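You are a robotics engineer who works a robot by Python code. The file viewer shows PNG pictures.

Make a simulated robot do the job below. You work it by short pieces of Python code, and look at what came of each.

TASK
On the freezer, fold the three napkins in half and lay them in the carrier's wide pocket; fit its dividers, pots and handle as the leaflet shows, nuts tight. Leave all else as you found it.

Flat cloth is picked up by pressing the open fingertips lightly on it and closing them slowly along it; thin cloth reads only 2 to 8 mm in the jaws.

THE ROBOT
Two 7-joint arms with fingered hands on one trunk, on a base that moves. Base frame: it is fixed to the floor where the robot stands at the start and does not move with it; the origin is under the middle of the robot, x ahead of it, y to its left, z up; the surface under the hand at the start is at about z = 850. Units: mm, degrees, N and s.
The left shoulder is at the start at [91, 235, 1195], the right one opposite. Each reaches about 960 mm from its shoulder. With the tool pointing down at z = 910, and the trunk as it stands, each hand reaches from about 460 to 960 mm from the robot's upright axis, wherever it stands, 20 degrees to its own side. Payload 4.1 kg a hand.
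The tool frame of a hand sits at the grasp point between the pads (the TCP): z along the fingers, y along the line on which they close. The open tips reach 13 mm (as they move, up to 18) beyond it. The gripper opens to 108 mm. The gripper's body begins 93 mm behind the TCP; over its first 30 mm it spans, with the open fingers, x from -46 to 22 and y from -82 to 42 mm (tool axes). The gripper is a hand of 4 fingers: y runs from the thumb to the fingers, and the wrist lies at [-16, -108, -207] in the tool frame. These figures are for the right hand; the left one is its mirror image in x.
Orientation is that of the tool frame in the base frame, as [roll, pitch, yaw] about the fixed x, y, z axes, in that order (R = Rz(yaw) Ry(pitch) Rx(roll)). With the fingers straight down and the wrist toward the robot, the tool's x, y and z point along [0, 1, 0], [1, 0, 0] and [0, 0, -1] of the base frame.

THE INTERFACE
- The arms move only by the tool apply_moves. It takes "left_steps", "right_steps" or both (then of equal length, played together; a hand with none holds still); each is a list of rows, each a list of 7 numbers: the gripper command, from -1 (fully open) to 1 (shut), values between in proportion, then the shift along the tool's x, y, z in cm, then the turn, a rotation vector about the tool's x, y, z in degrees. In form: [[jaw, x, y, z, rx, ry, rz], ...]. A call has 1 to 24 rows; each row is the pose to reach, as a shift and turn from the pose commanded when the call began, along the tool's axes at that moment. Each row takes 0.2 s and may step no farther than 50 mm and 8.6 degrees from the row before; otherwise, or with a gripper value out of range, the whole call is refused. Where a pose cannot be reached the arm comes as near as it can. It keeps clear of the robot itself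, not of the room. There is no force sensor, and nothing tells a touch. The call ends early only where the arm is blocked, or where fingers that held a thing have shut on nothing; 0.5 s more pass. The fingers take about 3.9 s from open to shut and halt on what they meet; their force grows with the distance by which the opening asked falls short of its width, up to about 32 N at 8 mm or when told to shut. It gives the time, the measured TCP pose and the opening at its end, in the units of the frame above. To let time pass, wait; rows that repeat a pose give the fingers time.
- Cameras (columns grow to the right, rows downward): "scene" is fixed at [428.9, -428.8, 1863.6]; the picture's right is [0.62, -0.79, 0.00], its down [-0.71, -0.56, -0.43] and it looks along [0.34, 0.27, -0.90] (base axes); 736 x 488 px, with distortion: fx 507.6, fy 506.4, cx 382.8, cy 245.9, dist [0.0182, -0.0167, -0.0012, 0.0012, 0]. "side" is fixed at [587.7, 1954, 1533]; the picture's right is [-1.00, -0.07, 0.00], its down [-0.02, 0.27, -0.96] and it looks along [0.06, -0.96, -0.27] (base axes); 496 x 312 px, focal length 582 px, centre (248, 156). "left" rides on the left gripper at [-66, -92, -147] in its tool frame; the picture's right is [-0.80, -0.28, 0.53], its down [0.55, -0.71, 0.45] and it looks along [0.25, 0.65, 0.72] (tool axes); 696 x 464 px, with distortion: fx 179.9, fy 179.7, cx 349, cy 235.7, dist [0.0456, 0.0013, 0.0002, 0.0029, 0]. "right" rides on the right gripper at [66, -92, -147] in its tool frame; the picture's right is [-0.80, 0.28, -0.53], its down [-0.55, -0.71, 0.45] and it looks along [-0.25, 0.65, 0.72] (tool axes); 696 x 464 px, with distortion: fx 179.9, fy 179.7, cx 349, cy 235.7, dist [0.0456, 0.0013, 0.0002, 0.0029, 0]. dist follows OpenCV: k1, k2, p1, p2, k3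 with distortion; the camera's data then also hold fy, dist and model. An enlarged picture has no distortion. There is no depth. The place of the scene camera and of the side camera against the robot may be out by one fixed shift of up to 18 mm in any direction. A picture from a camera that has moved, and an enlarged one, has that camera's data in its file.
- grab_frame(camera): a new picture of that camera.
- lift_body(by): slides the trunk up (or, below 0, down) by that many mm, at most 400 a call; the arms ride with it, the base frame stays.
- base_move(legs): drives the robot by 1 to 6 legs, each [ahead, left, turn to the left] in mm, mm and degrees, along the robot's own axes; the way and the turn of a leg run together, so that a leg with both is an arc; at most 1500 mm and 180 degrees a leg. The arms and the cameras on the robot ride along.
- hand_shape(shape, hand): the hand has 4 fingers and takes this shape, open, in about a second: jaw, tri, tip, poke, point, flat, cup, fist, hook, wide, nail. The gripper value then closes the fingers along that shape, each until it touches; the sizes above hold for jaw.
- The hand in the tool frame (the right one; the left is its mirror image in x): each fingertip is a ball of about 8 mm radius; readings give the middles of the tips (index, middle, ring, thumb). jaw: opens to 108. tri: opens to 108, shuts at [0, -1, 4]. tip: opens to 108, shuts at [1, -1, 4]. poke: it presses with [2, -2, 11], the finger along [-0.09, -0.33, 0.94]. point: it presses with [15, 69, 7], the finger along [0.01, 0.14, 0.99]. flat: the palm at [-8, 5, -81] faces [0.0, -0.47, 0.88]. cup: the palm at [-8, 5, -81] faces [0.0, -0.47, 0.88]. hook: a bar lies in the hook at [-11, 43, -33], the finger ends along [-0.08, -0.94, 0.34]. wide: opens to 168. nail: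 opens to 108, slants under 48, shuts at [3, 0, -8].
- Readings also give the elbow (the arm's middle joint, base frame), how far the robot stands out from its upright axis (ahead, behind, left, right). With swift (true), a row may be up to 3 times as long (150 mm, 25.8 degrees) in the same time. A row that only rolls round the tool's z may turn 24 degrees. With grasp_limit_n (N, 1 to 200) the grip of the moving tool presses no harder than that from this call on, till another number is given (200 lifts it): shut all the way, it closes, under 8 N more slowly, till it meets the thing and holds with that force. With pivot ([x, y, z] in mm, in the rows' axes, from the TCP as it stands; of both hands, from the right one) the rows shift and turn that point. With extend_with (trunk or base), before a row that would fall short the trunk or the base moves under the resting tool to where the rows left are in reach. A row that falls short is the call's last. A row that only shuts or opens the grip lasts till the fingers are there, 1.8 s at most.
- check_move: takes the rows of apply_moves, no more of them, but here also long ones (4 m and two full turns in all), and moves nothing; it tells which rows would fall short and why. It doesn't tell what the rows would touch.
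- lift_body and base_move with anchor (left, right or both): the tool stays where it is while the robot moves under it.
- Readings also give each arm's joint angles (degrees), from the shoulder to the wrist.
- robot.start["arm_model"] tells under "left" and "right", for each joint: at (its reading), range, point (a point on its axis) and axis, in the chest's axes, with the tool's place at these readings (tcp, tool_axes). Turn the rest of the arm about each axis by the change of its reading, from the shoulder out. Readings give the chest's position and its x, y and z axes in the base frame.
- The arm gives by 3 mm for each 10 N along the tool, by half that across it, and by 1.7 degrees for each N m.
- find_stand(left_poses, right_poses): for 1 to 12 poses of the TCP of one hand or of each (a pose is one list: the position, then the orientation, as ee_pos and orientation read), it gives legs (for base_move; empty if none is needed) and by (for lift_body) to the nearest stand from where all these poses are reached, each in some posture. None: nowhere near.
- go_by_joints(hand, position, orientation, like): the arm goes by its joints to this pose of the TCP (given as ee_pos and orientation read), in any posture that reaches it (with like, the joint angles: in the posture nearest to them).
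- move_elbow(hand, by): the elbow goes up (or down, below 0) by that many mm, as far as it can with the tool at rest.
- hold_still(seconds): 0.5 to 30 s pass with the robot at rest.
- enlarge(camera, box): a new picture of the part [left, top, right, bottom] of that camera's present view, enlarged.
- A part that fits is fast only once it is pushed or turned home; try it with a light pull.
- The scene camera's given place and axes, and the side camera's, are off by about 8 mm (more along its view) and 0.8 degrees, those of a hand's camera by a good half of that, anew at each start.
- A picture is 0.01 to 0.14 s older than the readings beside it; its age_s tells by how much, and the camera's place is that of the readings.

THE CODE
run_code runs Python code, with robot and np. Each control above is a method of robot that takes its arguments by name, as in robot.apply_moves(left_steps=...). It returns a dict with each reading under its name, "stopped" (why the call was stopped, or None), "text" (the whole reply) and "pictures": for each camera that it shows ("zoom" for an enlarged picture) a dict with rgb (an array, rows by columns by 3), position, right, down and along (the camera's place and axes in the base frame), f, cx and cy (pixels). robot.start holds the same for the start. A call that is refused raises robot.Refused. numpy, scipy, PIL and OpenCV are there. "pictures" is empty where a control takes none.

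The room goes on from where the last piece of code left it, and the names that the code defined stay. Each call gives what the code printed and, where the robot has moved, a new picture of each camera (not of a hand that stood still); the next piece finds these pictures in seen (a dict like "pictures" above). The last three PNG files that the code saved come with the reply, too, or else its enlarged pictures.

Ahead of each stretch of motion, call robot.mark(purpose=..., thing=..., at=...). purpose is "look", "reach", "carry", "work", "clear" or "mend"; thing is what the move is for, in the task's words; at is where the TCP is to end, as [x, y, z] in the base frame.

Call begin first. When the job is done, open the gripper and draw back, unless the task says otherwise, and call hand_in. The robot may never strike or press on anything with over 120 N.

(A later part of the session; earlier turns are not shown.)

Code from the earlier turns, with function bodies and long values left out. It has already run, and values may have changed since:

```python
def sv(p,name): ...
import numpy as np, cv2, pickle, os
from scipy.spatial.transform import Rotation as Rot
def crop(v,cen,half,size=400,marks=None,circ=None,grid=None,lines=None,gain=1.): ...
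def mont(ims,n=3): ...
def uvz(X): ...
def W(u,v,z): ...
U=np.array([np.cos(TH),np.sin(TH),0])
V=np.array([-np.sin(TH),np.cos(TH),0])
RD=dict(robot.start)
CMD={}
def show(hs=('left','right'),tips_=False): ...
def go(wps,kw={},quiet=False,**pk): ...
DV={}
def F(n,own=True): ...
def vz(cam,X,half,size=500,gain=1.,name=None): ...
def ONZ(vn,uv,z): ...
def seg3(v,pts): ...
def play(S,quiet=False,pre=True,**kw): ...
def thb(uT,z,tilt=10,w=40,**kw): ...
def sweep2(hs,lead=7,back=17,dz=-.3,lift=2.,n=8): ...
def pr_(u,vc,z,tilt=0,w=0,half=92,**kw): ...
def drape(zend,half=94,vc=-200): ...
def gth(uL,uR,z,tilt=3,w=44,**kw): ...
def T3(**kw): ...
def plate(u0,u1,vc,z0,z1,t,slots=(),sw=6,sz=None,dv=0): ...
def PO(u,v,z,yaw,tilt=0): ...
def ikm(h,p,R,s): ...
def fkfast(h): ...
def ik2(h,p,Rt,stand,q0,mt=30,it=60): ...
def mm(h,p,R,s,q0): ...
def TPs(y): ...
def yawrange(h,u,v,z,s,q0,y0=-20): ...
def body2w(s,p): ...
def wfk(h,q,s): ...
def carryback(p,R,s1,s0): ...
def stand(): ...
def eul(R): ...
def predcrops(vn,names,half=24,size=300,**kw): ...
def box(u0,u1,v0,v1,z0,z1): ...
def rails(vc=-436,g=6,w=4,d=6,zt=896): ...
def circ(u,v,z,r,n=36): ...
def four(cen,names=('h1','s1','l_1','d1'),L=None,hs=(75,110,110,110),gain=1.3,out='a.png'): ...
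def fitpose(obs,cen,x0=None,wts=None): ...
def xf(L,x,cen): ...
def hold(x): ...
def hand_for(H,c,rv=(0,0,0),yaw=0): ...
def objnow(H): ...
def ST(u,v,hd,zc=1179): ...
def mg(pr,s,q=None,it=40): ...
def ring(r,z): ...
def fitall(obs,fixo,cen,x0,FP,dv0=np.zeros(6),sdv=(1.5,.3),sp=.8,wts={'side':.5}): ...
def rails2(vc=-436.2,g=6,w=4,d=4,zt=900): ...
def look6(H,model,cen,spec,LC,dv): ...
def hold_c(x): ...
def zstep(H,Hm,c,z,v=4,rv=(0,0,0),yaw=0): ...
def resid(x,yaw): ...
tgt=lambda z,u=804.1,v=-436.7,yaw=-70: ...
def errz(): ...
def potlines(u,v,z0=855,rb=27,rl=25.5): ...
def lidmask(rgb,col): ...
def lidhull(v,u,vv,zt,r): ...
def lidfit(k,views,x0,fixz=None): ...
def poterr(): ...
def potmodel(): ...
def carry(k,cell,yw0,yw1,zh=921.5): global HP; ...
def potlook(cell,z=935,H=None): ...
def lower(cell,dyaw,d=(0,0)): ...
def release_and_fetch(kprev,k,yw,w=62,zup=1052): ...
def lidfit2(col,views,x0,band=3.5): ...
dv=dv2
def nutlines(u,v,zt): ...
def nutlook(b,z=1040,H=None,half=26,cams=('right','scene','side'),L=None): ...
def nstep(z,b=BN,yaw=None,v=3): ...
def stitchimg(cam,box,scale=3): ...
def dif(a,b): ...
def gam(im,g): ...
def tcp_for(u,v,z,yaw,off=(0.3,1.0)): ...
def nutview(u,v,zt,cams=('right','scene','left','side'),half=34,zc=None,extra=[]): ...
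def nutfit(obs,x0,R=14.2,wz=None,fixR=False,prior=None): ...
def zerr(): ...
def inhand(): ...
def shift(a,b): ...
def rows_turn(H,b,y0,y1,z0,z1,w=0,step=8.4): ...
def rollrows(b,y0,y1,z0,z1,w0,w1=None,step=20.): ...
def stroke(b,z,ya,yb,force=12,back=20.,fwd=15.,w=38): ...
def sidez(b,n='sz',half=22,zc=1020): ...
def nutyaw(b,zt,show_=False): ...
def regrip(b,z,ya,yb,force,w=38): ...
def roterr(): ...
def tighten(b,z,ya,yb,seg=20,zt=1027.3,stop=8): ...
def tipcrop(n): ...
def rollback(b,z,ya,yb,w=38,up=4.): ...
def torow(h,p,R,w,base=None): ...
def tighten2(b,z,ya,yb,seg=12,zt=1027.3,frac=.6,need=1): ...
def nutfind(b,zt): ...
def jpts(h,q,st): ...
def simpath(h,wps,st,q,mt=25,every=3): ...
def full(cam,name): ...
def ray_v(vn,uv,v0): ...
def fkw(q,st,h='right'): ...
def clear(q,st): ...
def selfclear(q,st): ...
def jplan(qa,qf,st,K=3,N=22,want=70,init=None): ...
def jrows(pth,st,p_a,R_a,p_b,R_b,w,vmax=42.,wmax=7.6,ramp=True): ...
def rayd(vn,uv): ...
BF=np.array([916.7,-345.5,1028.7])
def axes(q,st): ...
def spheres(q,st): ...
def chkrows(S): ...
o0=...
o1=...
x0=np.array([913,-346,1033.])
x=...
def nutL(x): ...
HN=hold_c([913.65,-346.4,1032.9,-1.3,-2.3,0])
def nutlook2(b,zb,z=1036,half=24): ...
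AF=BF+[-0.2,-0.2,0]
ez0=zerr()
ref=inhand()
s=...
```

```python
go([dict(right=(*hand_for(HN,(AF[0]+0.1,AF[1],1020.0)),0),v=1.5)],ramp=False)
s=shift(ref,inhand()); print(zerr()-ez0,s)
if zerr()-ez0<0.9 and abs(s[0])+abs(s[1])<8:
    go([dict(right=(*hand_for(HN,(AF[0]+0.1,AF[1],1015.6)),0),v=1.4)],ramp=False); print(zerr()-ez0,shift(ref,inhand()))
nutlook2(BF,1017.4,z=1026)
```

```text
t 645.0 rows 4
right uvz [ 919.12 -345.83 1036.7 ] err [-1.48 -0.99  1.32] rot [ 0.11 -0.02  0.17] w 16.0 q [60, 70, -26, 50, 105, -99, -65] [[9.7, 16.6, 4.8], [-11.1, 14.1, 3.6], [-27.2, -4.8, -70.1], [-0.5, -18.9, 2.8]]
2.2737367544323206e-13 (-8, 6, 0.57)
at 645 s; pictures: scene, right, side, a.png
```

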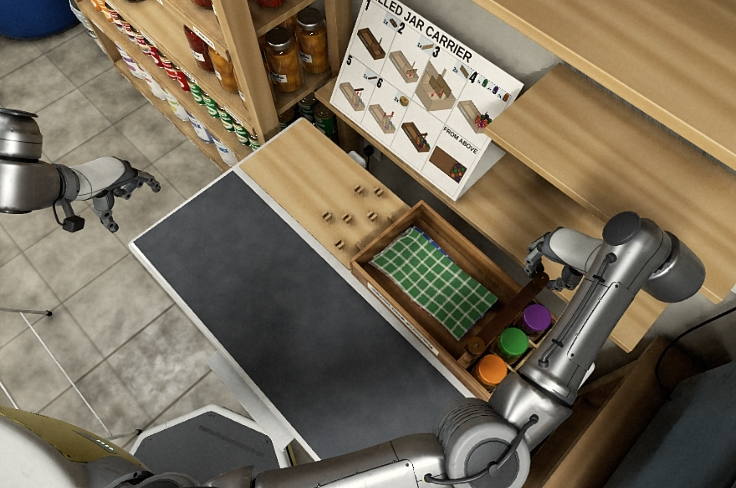

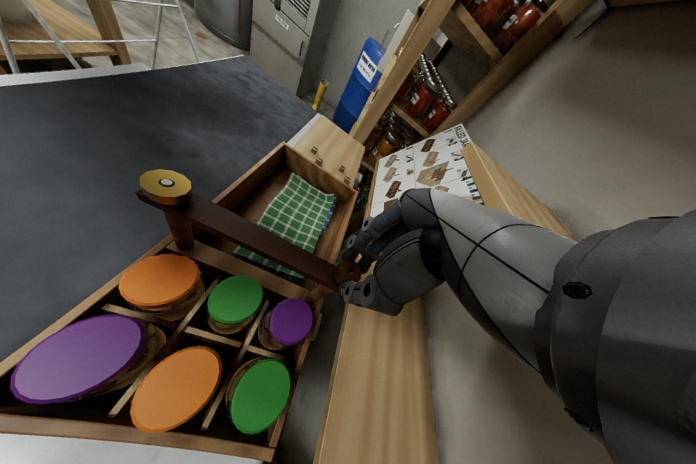

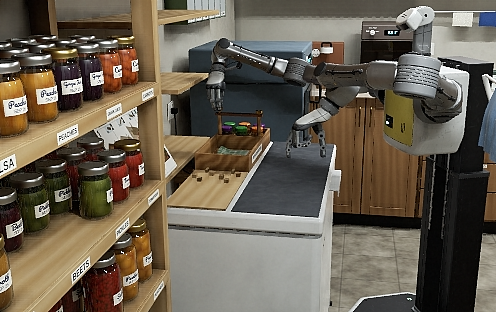

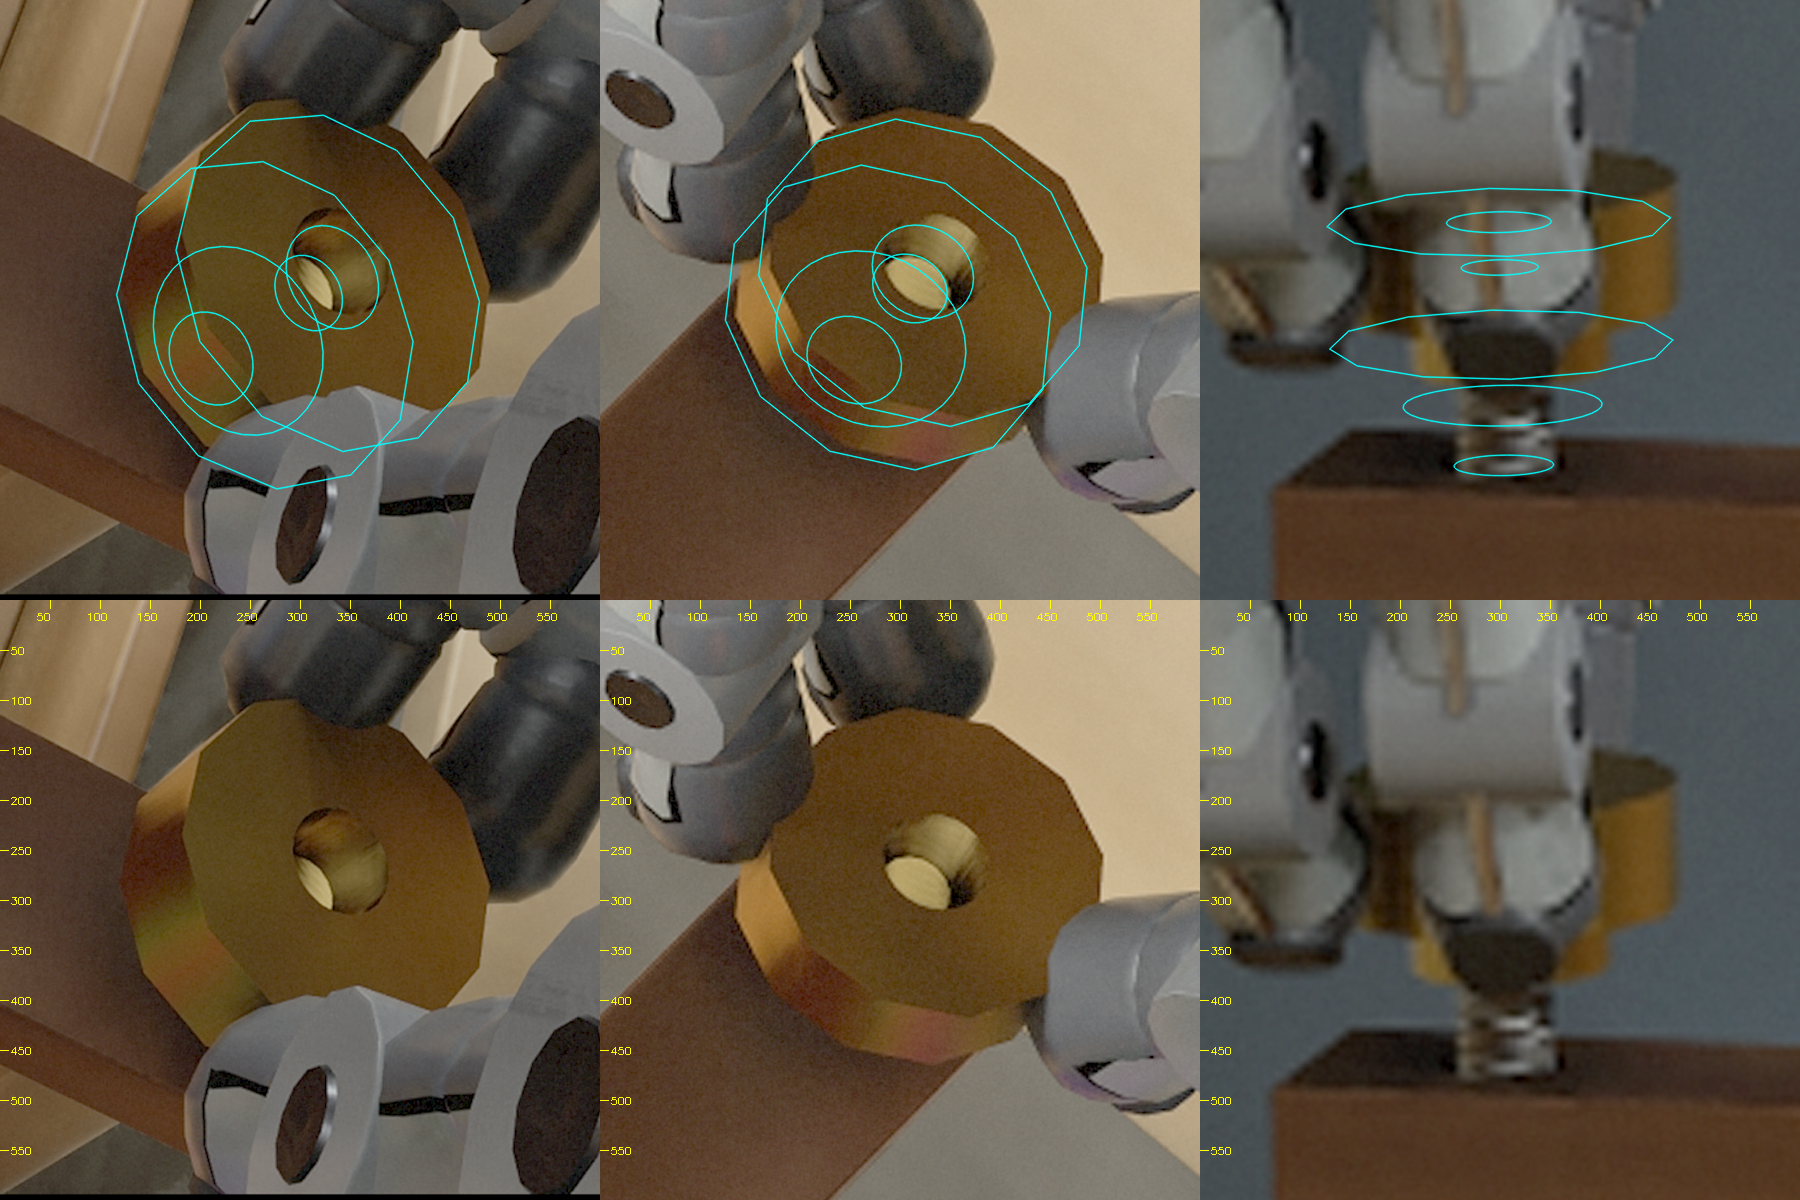

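```python
CMD['right']=(CMD['right'][0]-0.9*U-0.9*V+[0,0,1.3],CMD['right'][1])
HN=hold_c([916.15,-345.8,1020.6,0,0,0]); print(HN[0])
go([dict(right=(*hand_for(HN,(BF[0],BF[1],1015.6)),0),v=1.4)],ramp=False)
print('zerr',zerr()); s1=sidez(BF)
if zerr()>0.6:
    S=rows_turn(HN,BF,0,-150,1015.6,1015.3)
    r=play({'right':S})
    sv(np.hstack([s1,sidez(BF)]),'b.png'); nutlook2(BF,1016.9,z=1026)
else: sv(s1,'b.png')
```

```text
[ 2.85 -0.72 16.2 ]
t 646.1 rows 4
right uvz [ 919.41 -345.69 1033.7 ] err [-0.84 -0.26  2.02] rot [ 0.2  -0.13  0.17] w 16.0 q [60, 70, -26, 49, 105, -99, -65] [[9.7, 16.6, 4.8], [-11.1, 14.1, 3.6], [-27.2, -4.8, -70.1], [-0.5, -18.9, 2.8]]
zerr 2.02465351715864
t 650.4 rows 19
right uvz [ 911.71 -347.81 1033.4 ] err [-1.95 -0.47  2.02] rot [ 0.15 -0.36  0.18] w 16.0 q [54, 74, -45, 94, 50, -110, 110] [[10.3, 17.3, 5.0], [-10.0, 13.8, 4.0], [-27.2, -4.8, -70.1], [-0.5, -18.9, 2.8]]
at 650 s; pictures: scene, right, side, b.png, a.png
```

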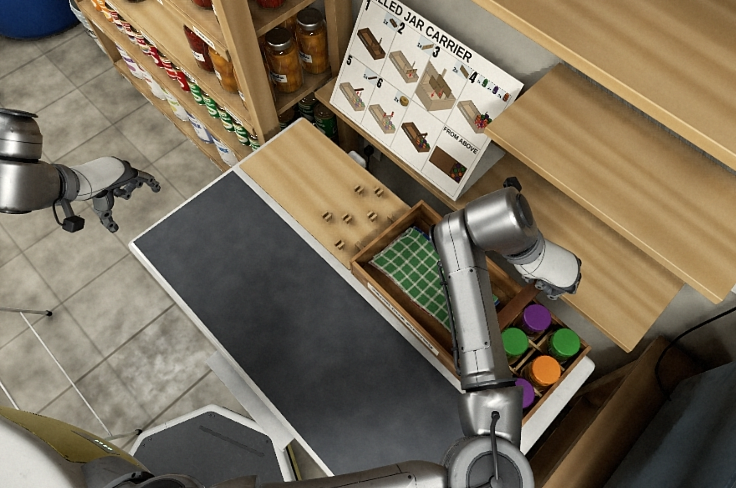

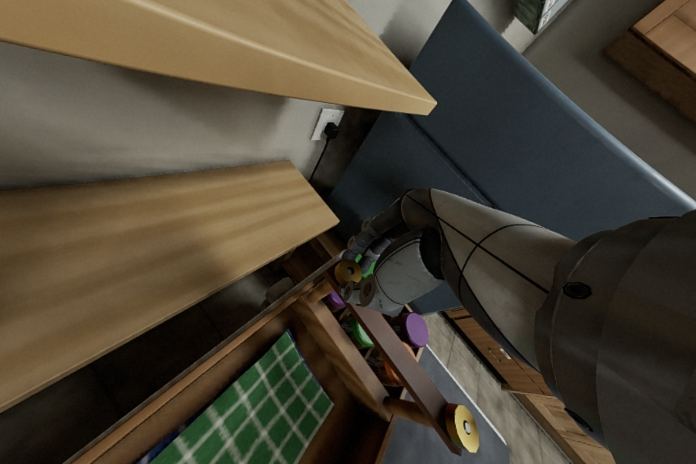

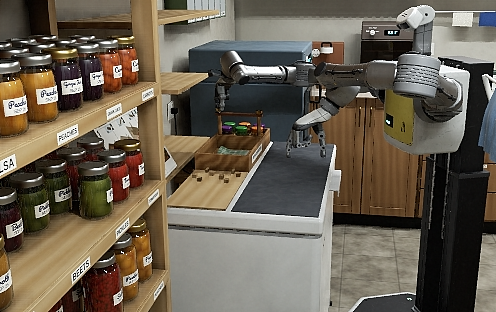

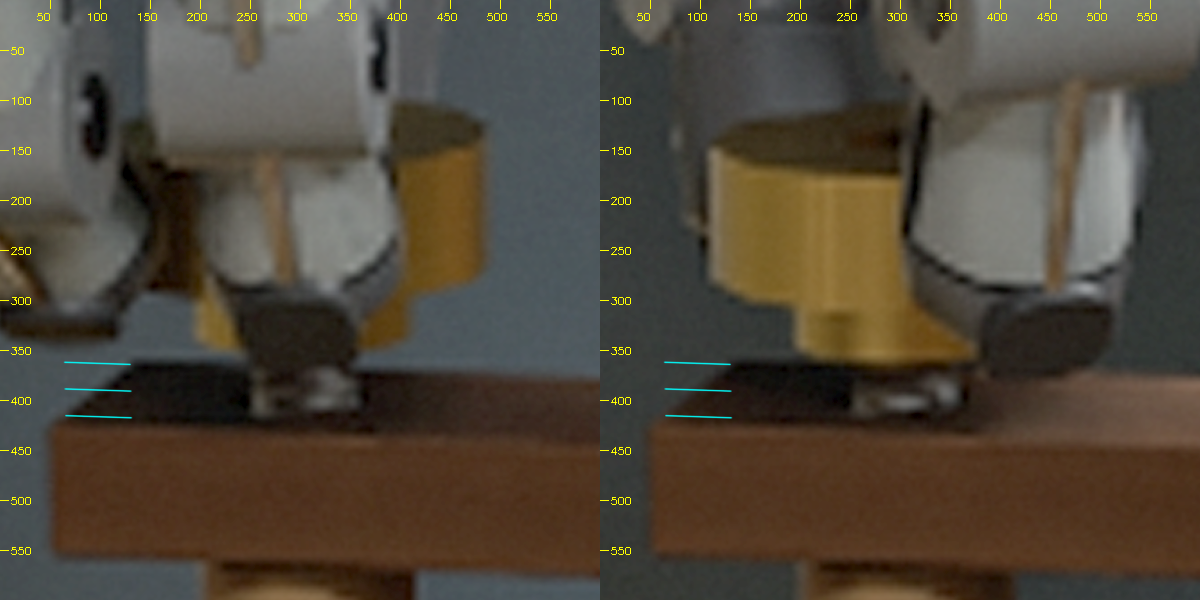

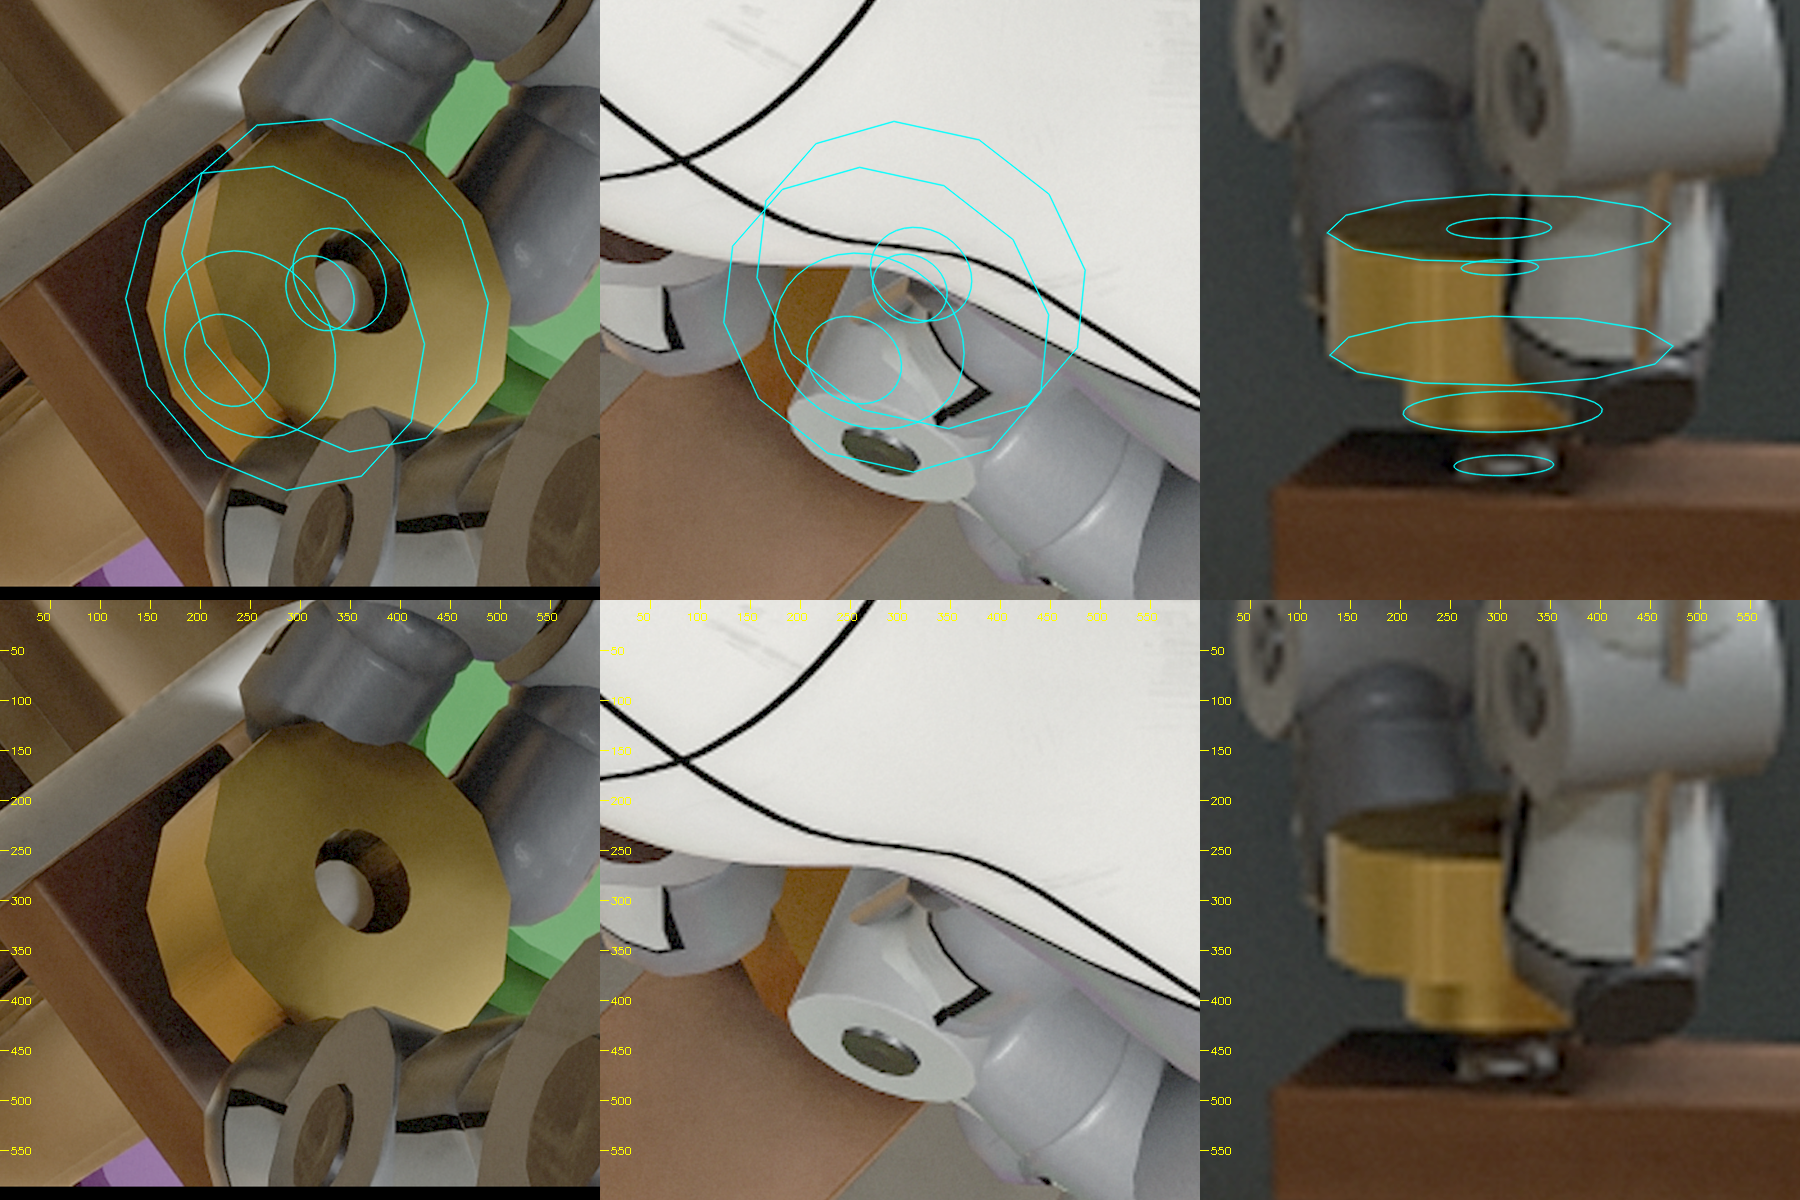

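```python
play({'right':[(*CMD['right'],40)]},pre=False)
eA=poterr(); nA,cA,imA=nutyaw(BF+[-1,-0.5,0],1031.9); print(eA,nA,cA)
assert RD['right_width']>34
AF=np.array([916.0,-346.0,1028.7])
def rollback(b,z,ya,yb,w=38,up=4.):
    S=[(*PO(b[0],b[1],z+up,yb+2),w),(*PO(b[0],b[1],z+up,yb+9),w)]+rollrows(b,yb+9,ya-5,z+up,z+up,w,step=19)[:-1]+[(*PO(b[0],b[1],z+up,ya-5),w),(*PO(b[0],b[1],z,ya),w)]
    play({'right':S},quiet=True)
rollback(AF,1031.8,85,-65,up=1.5)
eB=poterr(); nB,cB,imB=nutyaw(BF+[0,-0.5,0],1031.9); print(eB,nB,cB,roterr()); show(('right',),True)
sv(np.hstack([imA,imB]),'a.png')
```

```text
t 652.4 rows 1
right uvz [ 913.25 -347.22 1031.3 ] err [-0.41  0.11 -0.08] rot [ 0.16 -0.14  0.18] w 38.8 q [54, 74, -45, 93, 50, -109, 110] [[10.6, 27.2, 5.2], [-10.3, 28.8, 5.1], [-27.3, -7.6, -59.7], [-1.9, -28.1, 3.2]]
[-0.41  0.11 -0.08] 19.043931615051484 [ 916.19 -347.02]
[-0.16  0.69  0.  ] 19.212890855039575 [ 916.29 -345.4 ] [ 0.06 -0.22  0.2 ]
right uvz [ 915.84 -345.31 1031.8 ] err [-0.16  0.69  0.  ] rot [ 0.08 -0.21  0.2 ] w 37.2 q [57, 73, -30, 57, 109, -93, -64] [[10.1, 26.5, 4.7], [-10.2, 26.9, 5.5], [-27.3, -7.6, -59.7], [-1.9, -28.1, 3.2]]
at 655 s; pictures: scene, right, side, a.png
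```

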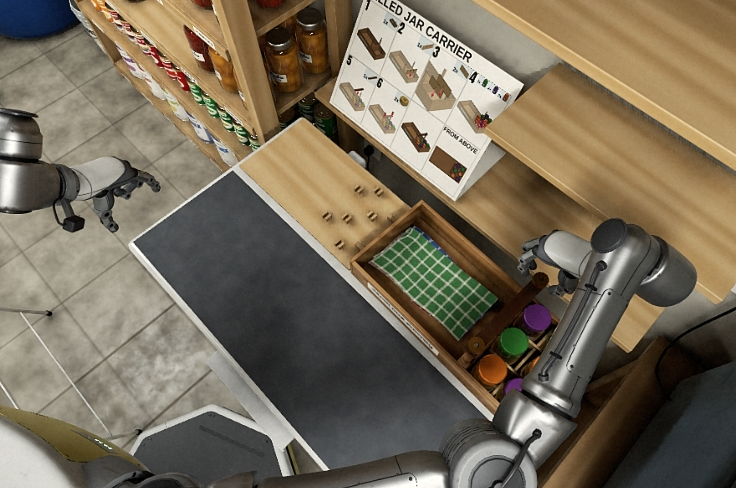

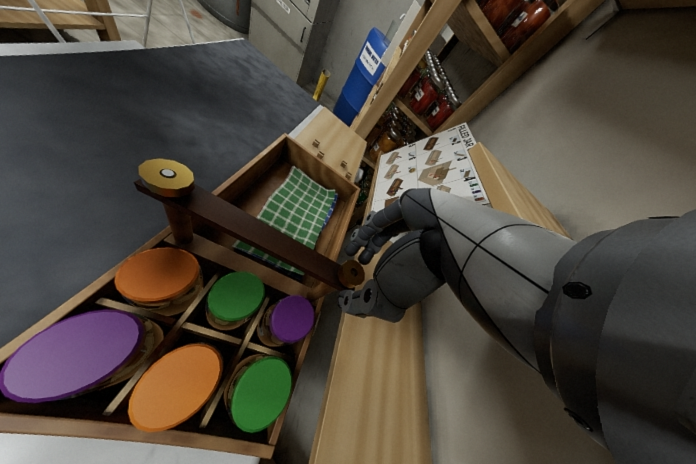

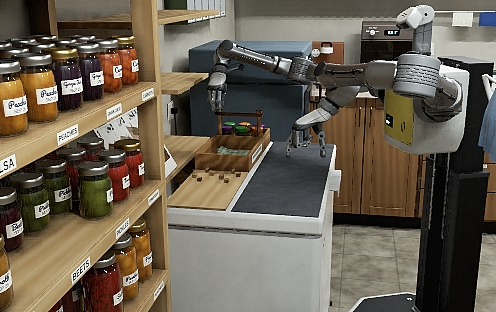

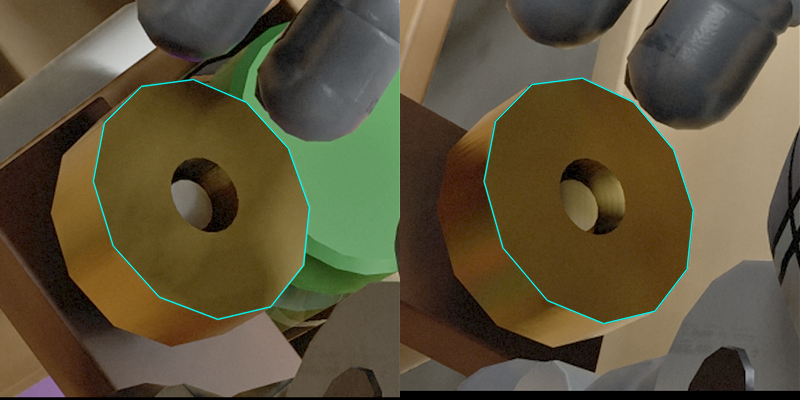

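```python
AF=np.array([916.2,-346.2,1028.7]); TOT=150; ims=[]
def top(): return 1032.45-TOT*1.25/360
def zfor(): return max(1029.7,top()-0.3)
def cycle(force=12):
    """hand stands open at yaw 85 round the nut: grip, turn, open, roll back"""
    global TOT
    p,R=CMD['right']; b=uvz(p); z=b[2]
    play({'right':[(p,R,0)]},quiet=True,pre=False,grasp_limit_n=force); w0=RD['right_width']
    assert w0>15,'grip'
    play({'right':rollrows(b,85,-65,z,z,0,step=15)},quiet=True); TOT+=150
    e1=poterr(); w1=RD['right_width']; im=sidez(BF); q1=RD['right_joint angles']
    assert np.abs(e1).max()<3 and w1>14,'stroke'
    play({'right':[(*CMD['right'],38)]},quiet=True,pre=False)
    assert RD['right_width']>33,'open'
    rollback(AF,zfor(),85,-65,up=1.5 if zfor()>1030.5 else 3.)
    n,c,_=nutyaw(AF,top()); print(RD['t'],TOT,'w',w0,w1,'err',e1,'q6',q1[5],'nut',round(n,1),c,'free',poterr())
    assert np.linalg.norm(c-AF[:2])<2.3,'place'
    return im
for k in range(4): ims.append(cycle())
sv(mont(ims,2),'a.png')
```

```text
664.0 300 w 20.1 18.2 err [-0.99 -0.81 -0.2 ] q6 -109.4 nut 20.8 [ 916.46 -345.66] free [ 0.17 -0.15  0.49]
672.6 450 w 21.3 19.8 err [-1.01 -0.39 -0.11] q6 -108.8 nut 24.2 [ 916.03 -345.48] free [-0.07  0.12  0.01]
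681.4 600 w 21.3 19.4 err [-1.47 -0.75  0.11] q6 -108.5 nut 23.1 [ 916.23 -345.18] free [-0.43 -0.22  0.33]
690.2 750 w 20.5 20.1 err [-1.86 -0.89  0.03] q6 -107.3 nut 27.8 [ 916.82 -345.39] free [-0.14 -0.09 -0.1 ]
at 690 s; pictures: scene, side, a.png
```

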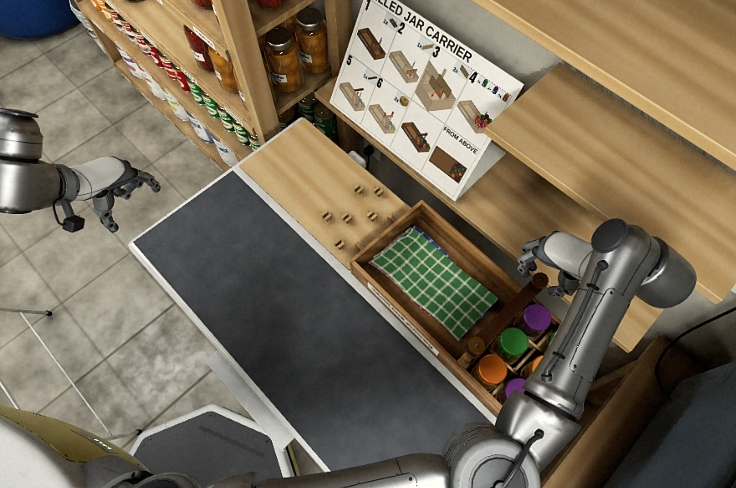

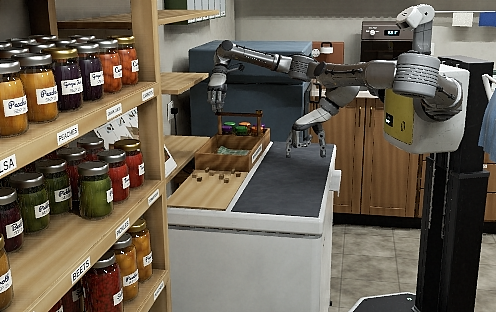

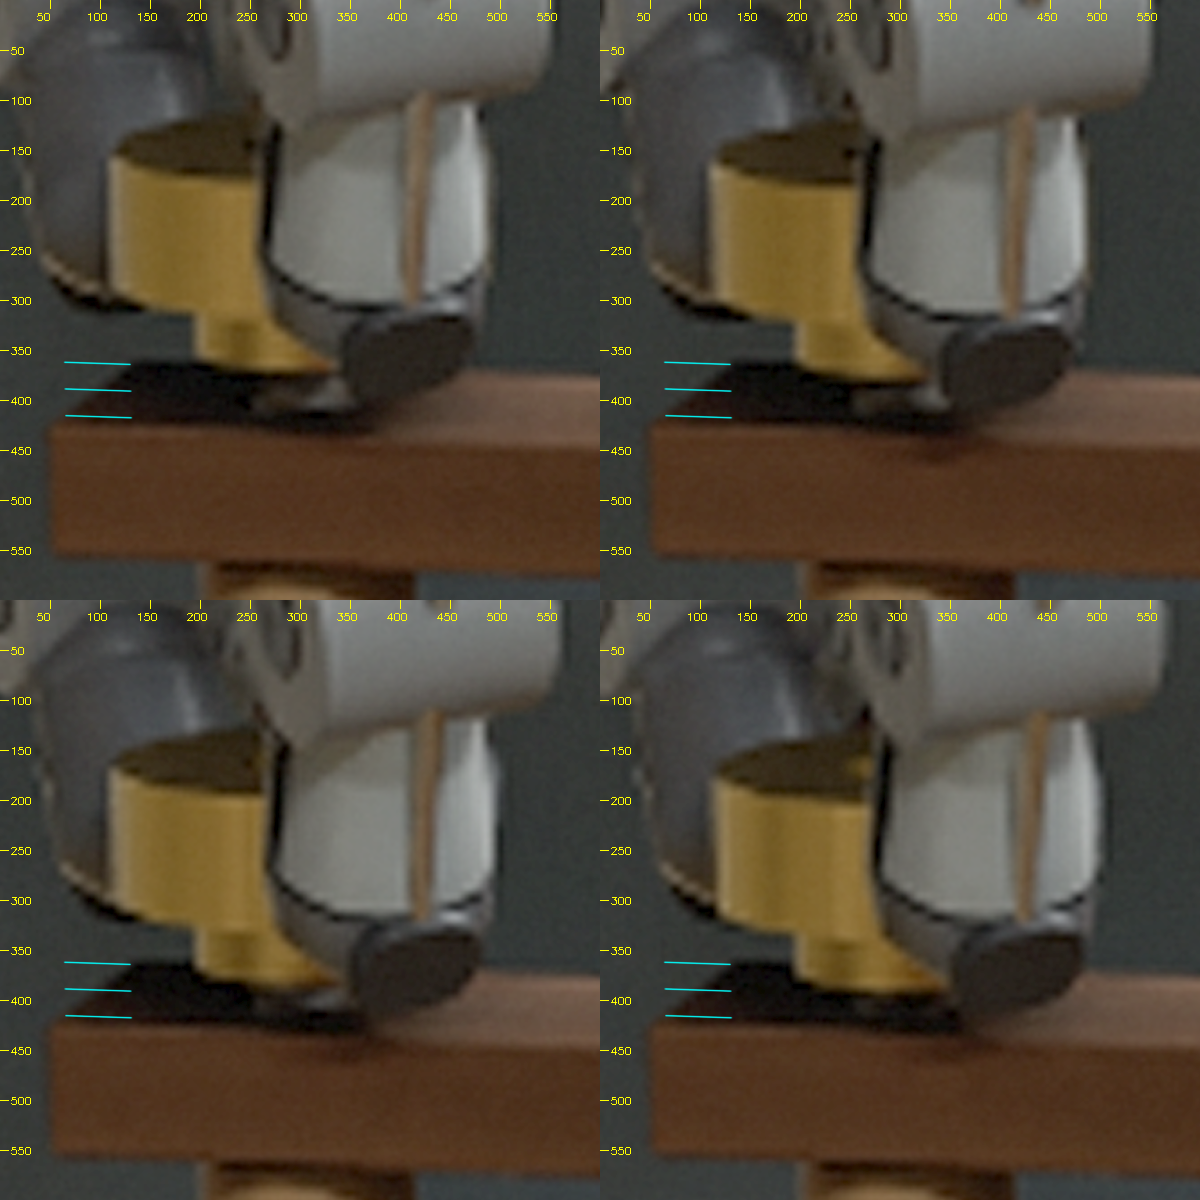

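```python
AF=np.array([915.8,-346.3,1028.7]); ims=[]
for k in range(4): ims.append(cycle())
sv(mont(ims,2),'a.png')
```

```text
698.7 900 w 17.9 16.7 err [-1.19 -0.61  0.  ] q6 -107.0 nut 1.0 [ 916.26 -346.02] free [-0.33 -0.16 -0.4 ]
707.4 1050 w 16.7 16.3 err [-0.24 -0.05 -0.3 ] q6 -107.0 nut 4.6 [ 916.43 -345.58] free [ 0.02 -0.52  0.2 ]
716.0 1200 w 19.4 17.1 err [-1.72  0.59 -0.4 ] q6 -106.1 nut 4.8 [ 916.04 -345.84] free [-0.39 -0.47 -0.2 ]
724.5 1350 w 20.1 20.5 err [-0.96  0.07 -0.7 ] q6 -106.0 nut 6.9 [ 916.07 -345.22] free [-0.7 -0.4  0.1]
at 724 s; pictures: scene, side, a.png
```

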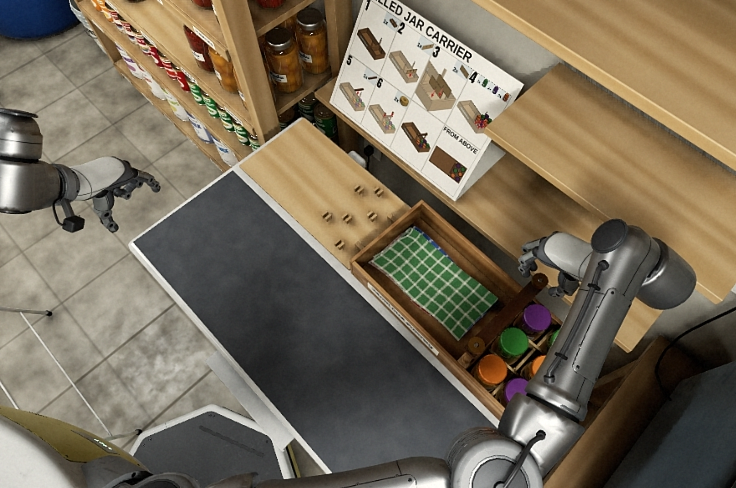

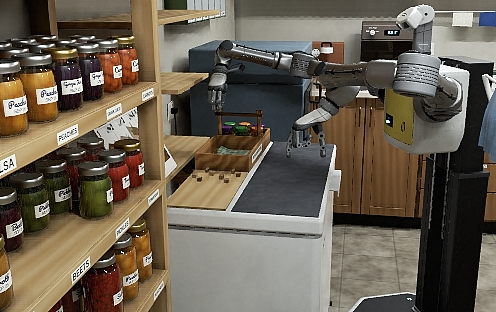

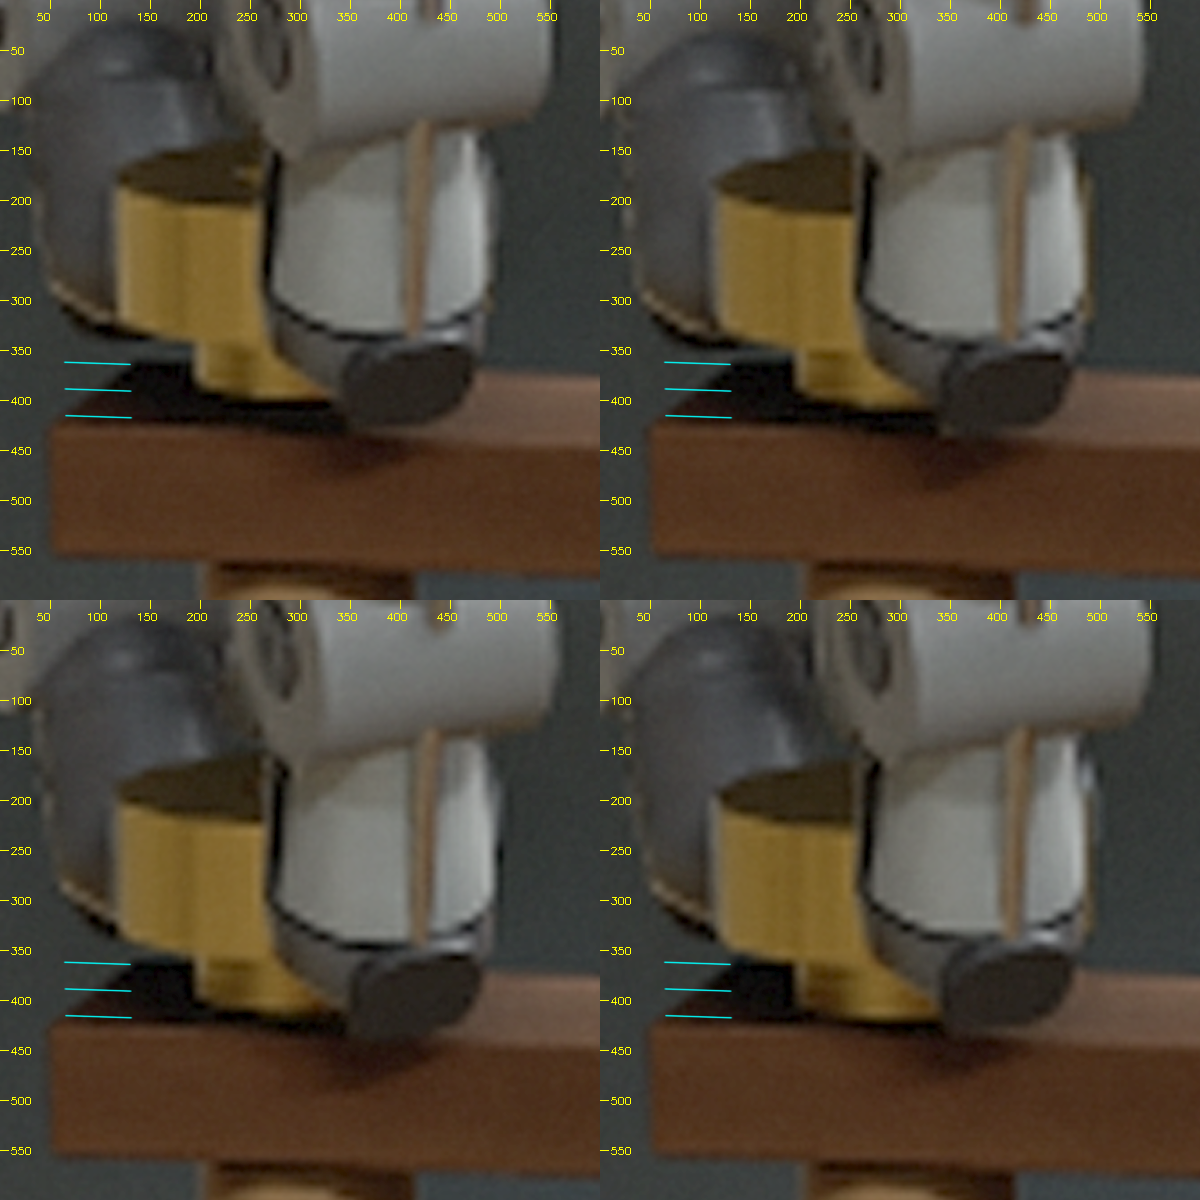

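```python
p,R=CMD['right']; b=uvz(p); z=b[2]
play({'right':[(p,R,0)]},quiet=True,pre=False,grasp_limit_n=16); print(RD['right_width']); assert RD['right_width']>15
play({'right':rollrows(b,85,-65,z,z,0,step=13)}); im1=sidez(BF)
n,c,im2=nutyaw(AF,1027.4); print(n,c,roterr())
assert np.abs(poterr()).max()<3 and RD['right_width']>14
play({'right':[(*CMD['right'],38)]},quiet=True,pre=False); assert RD['right_width']>33
z=1028.4; up=4.5; w=38
S=[(*PO(AF[0],AF[1],z+up,-63),w),(*PO(AF[0],AF[1],z+up,-56),w)]+rollrows(AF,-56,80,z+up,z+up,w,step=19)+[(*PO(AF[0],AF[1],z,85,-3),w)]
play({'right':S})
n,c,im3=nutyaw(AF,1027.4); print(n,c)
sv(np.hstack([im1,cv2.resize(im2,(600,600)),cv2.resize(im3,(600,600))]),'a.png')
```

```text
20.1
t 729.1 rows 13
right uvz [ 915.08 -345.7  1029.7 ] err [-0.72  0.6   0.  ] rot [-0.  -0.  -0.2] w 18.6 q [64, 77, -60, 92, 59, -105, 112] [[9.7, 15.4, 3.7], [-8.6, 16.7, 4.2], [-26.5, -5.3, -70.7], [-1.2, -19.0, 2.8]]
10.997472350568923 [ 915.16 -346.91] [-0.  -0.  -0.2]
t 733.5 rows 12
right uvz [ 916.1  -346.69 1028.8 ] err [ 0.3  -0.39  0.4 ] rot [ 0.4  -0.04 -0.1 ] w 37.6 q [63, 76, -44, 57, 115, -89, -65] [[9.0, 25.9, 4.6], [-8.8, 26.0, 4.0], [-26.4, -8.6, -59.5], [-1.6, -26.7, 3.5]]
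12.107067570323466 [ 916.07 -345.79]
at 733 s; pictures: scene, side, a.png
```

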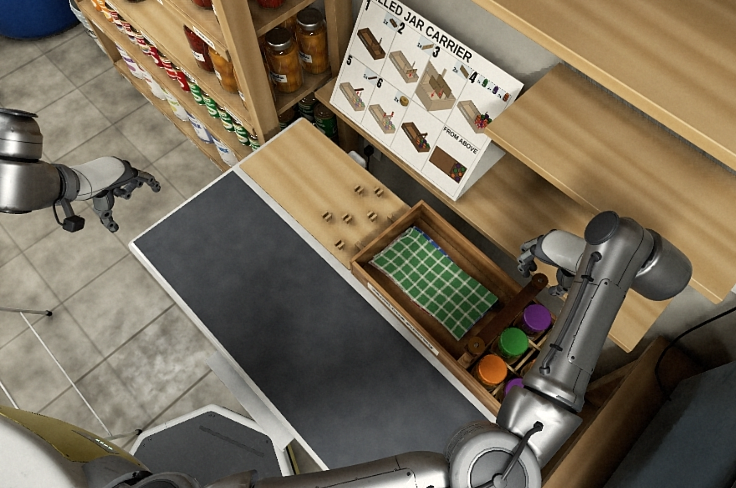

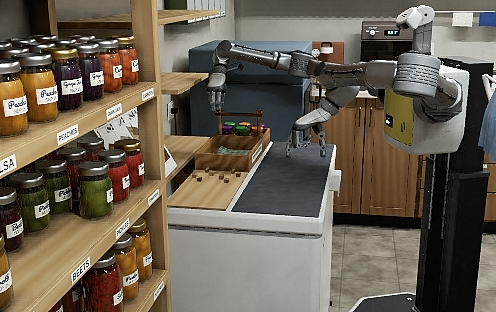

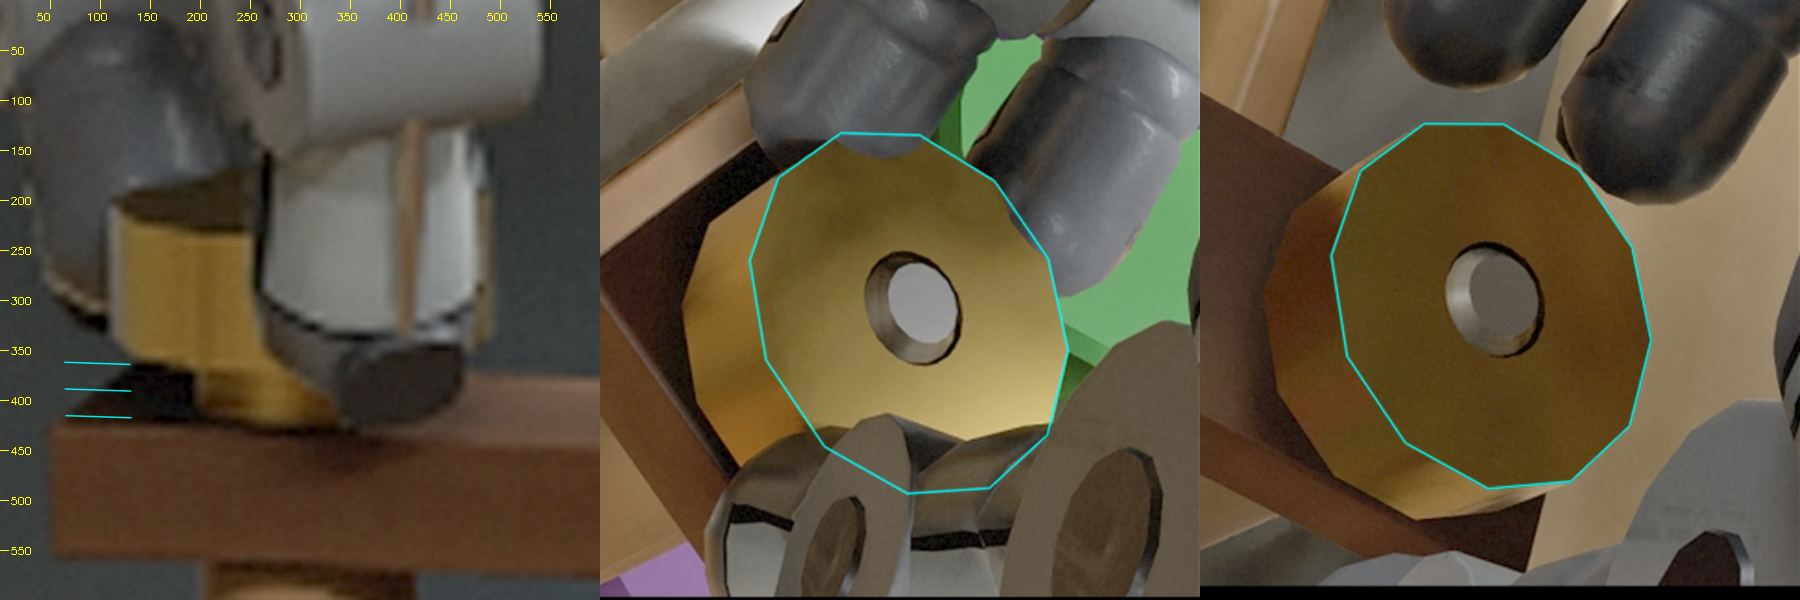

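```python
def tighten2(b,z,ya,yb,seg=12,zt=1027.3,frac=.6,need=1,tilt=0,emax=2.4,rmax=2):
    y=ya; n0,c,im=nutyaw(b,zt); ims=[im]; tot=0; hits=0
    ok=lambda: RD['right_width']>14 and np.abs(poterr()).max()<emax and np.linalg.norm(c-b[:2])<2.2 and roterr()[2]<rmax
    print('start',round(n0,1),c,poterr(),roterr(),RD['right_width'],RD['right_fingertips'])
    while y>yb+1 and ok():
        y1=max(yb,y-seg); play({'right':[(*PO(b[0],b[1],z,y+(y1-y)*t,tilt),0) for t in(.5,1)]},quiet=True,pre=False)
        n1,c,im=nutyaw(b,zt); ims.append(im)
        d=((n0-n1)+8)%30-8; tot+=d
        print('yaw',y1,'nut',round(n1,1),'turned',round(d,1),'sum',round(tot,1),'c',c.round(1),'err',poterr().round(1),'rot',roterr().round(2),'w',RD['right_width'],RD['right_fingertips'])
        hits+= d<(1-frac)*(y-y1); y,n0=y1,n1
        if hits>=need: break
    sv(mont(ims,4),'b.png'); return y
play({'right':[(*CMD['right'],0)]},quiet=True,pre=False,grasp_limit_n=20)
YF=tighten2(AF,1028.4,85,-11,tilt=-3,frac=.35)
sv(sidez(BF),'a.png')
```

```text
start 13.2 [ 916.3 -345.3] [-0.55 -0.79  0.1 ] [ 0.41  0.02 -0.2 ] 20.1 [[10.4, 17.1, 4.0], [-10.5, 16.7, 3.9], [-27.1, -8.2, -66.5], [-1.1, -17.7, 2.7]]
yaw 73 nut 10.4 turned 2.8 sum 2.8 c [ 916.5 -345.9] err [-1.2 -0.1 -0.2] rot [0.12 0.28 0.3 ] w 19.8 [[10.0, 14.6, 4.5], [-8.8, 19.1, 4.2], [-27.0, -4.4, -71.0], [-1.1, -17.7, 2.7]]
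at 736 s; pictures: scene, right, side, b.png, a.png
```

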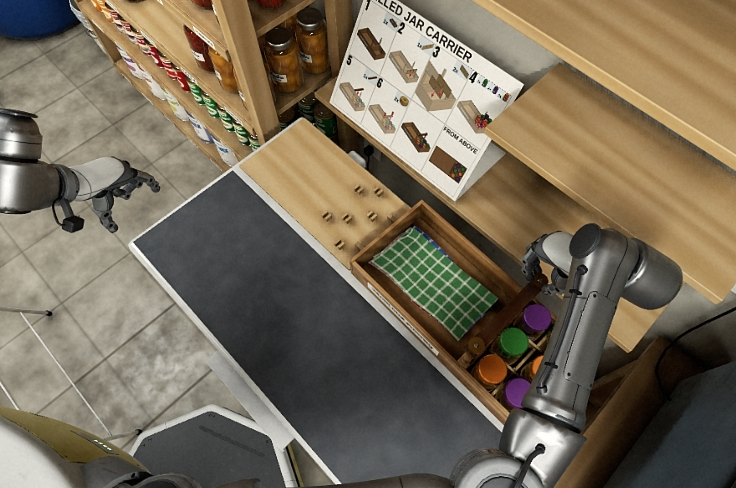

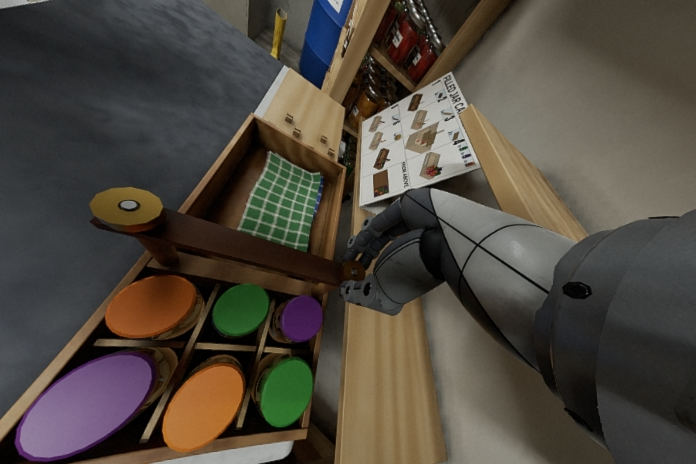

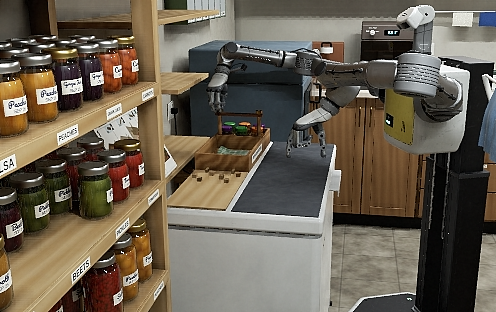

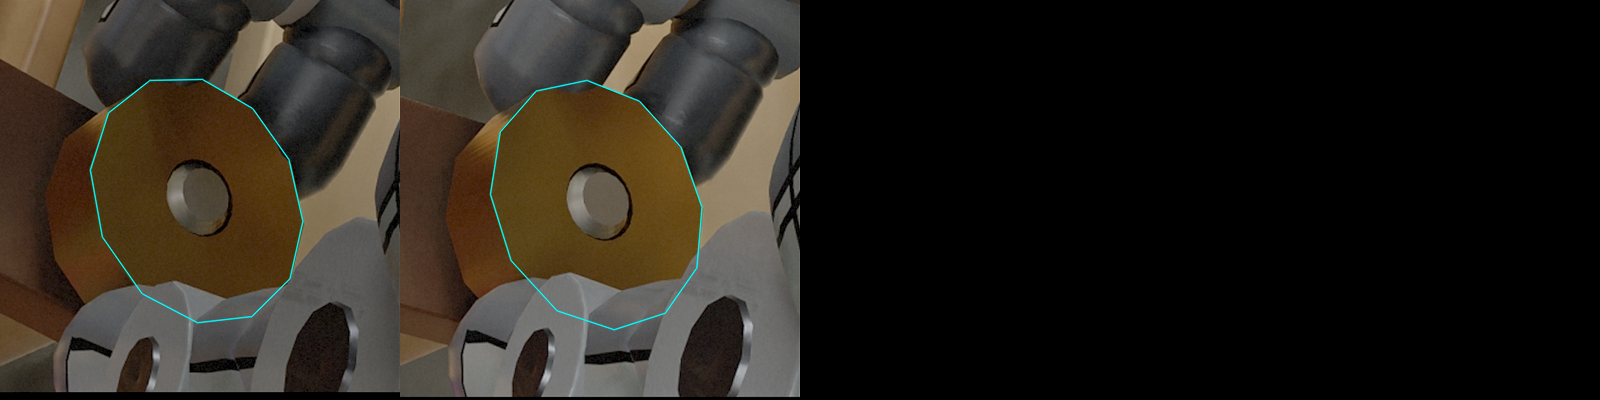

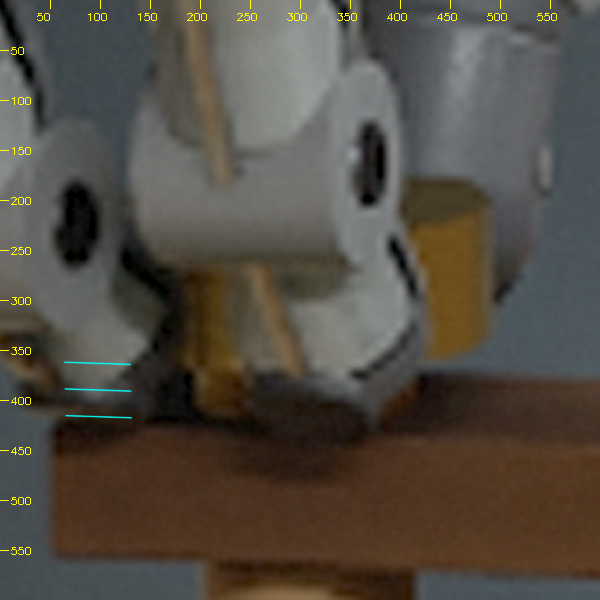

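```python
YF=tighten2(AF,1028.4,YF,25,tilt=-3,frac=.5)
sv(sidez(BF),'a.png')
```

```text
start 10.2 [ 916.46 -345.84] [-1.24 -0.06 -0.2 ] [0.12 0.28 0.3 ] 19.8 [[10.0, 14.6, 4.5], [-8.8, 19.1, 4.2], [-27.0, -4.4, -71.0], [-1.1, -17.7, 2.7]]
yaw 61 nut 2.4 turned 7.8 sum 7.8 c [ 916.4 -345.8] err [-1.6  0.2 -0.2] rot [ 0.  -0.   0.3] w 19.0 [[10.0, 14.6, 4.5], [-8.8, 19.1, 4.2], [-27.0, -4.4, -71.0], [0.2, -17.9, 2.6]]
yaw 49 nut 27.5 turned 4.9 sum 12.7 c [ 916.4 -346.1] err [-1.8  0.5  0. ] rot [ 0.13 -0.29  0.3 ] w 18.2 [[10.0, 14.6, 4.5], [-10.0, 18.2, 4.2], [-27.0, -4.4, -71.0], [0.2, -17.9, 2.6]]
at 738 s; pictures: scene, right, side, b.png, a.png
```

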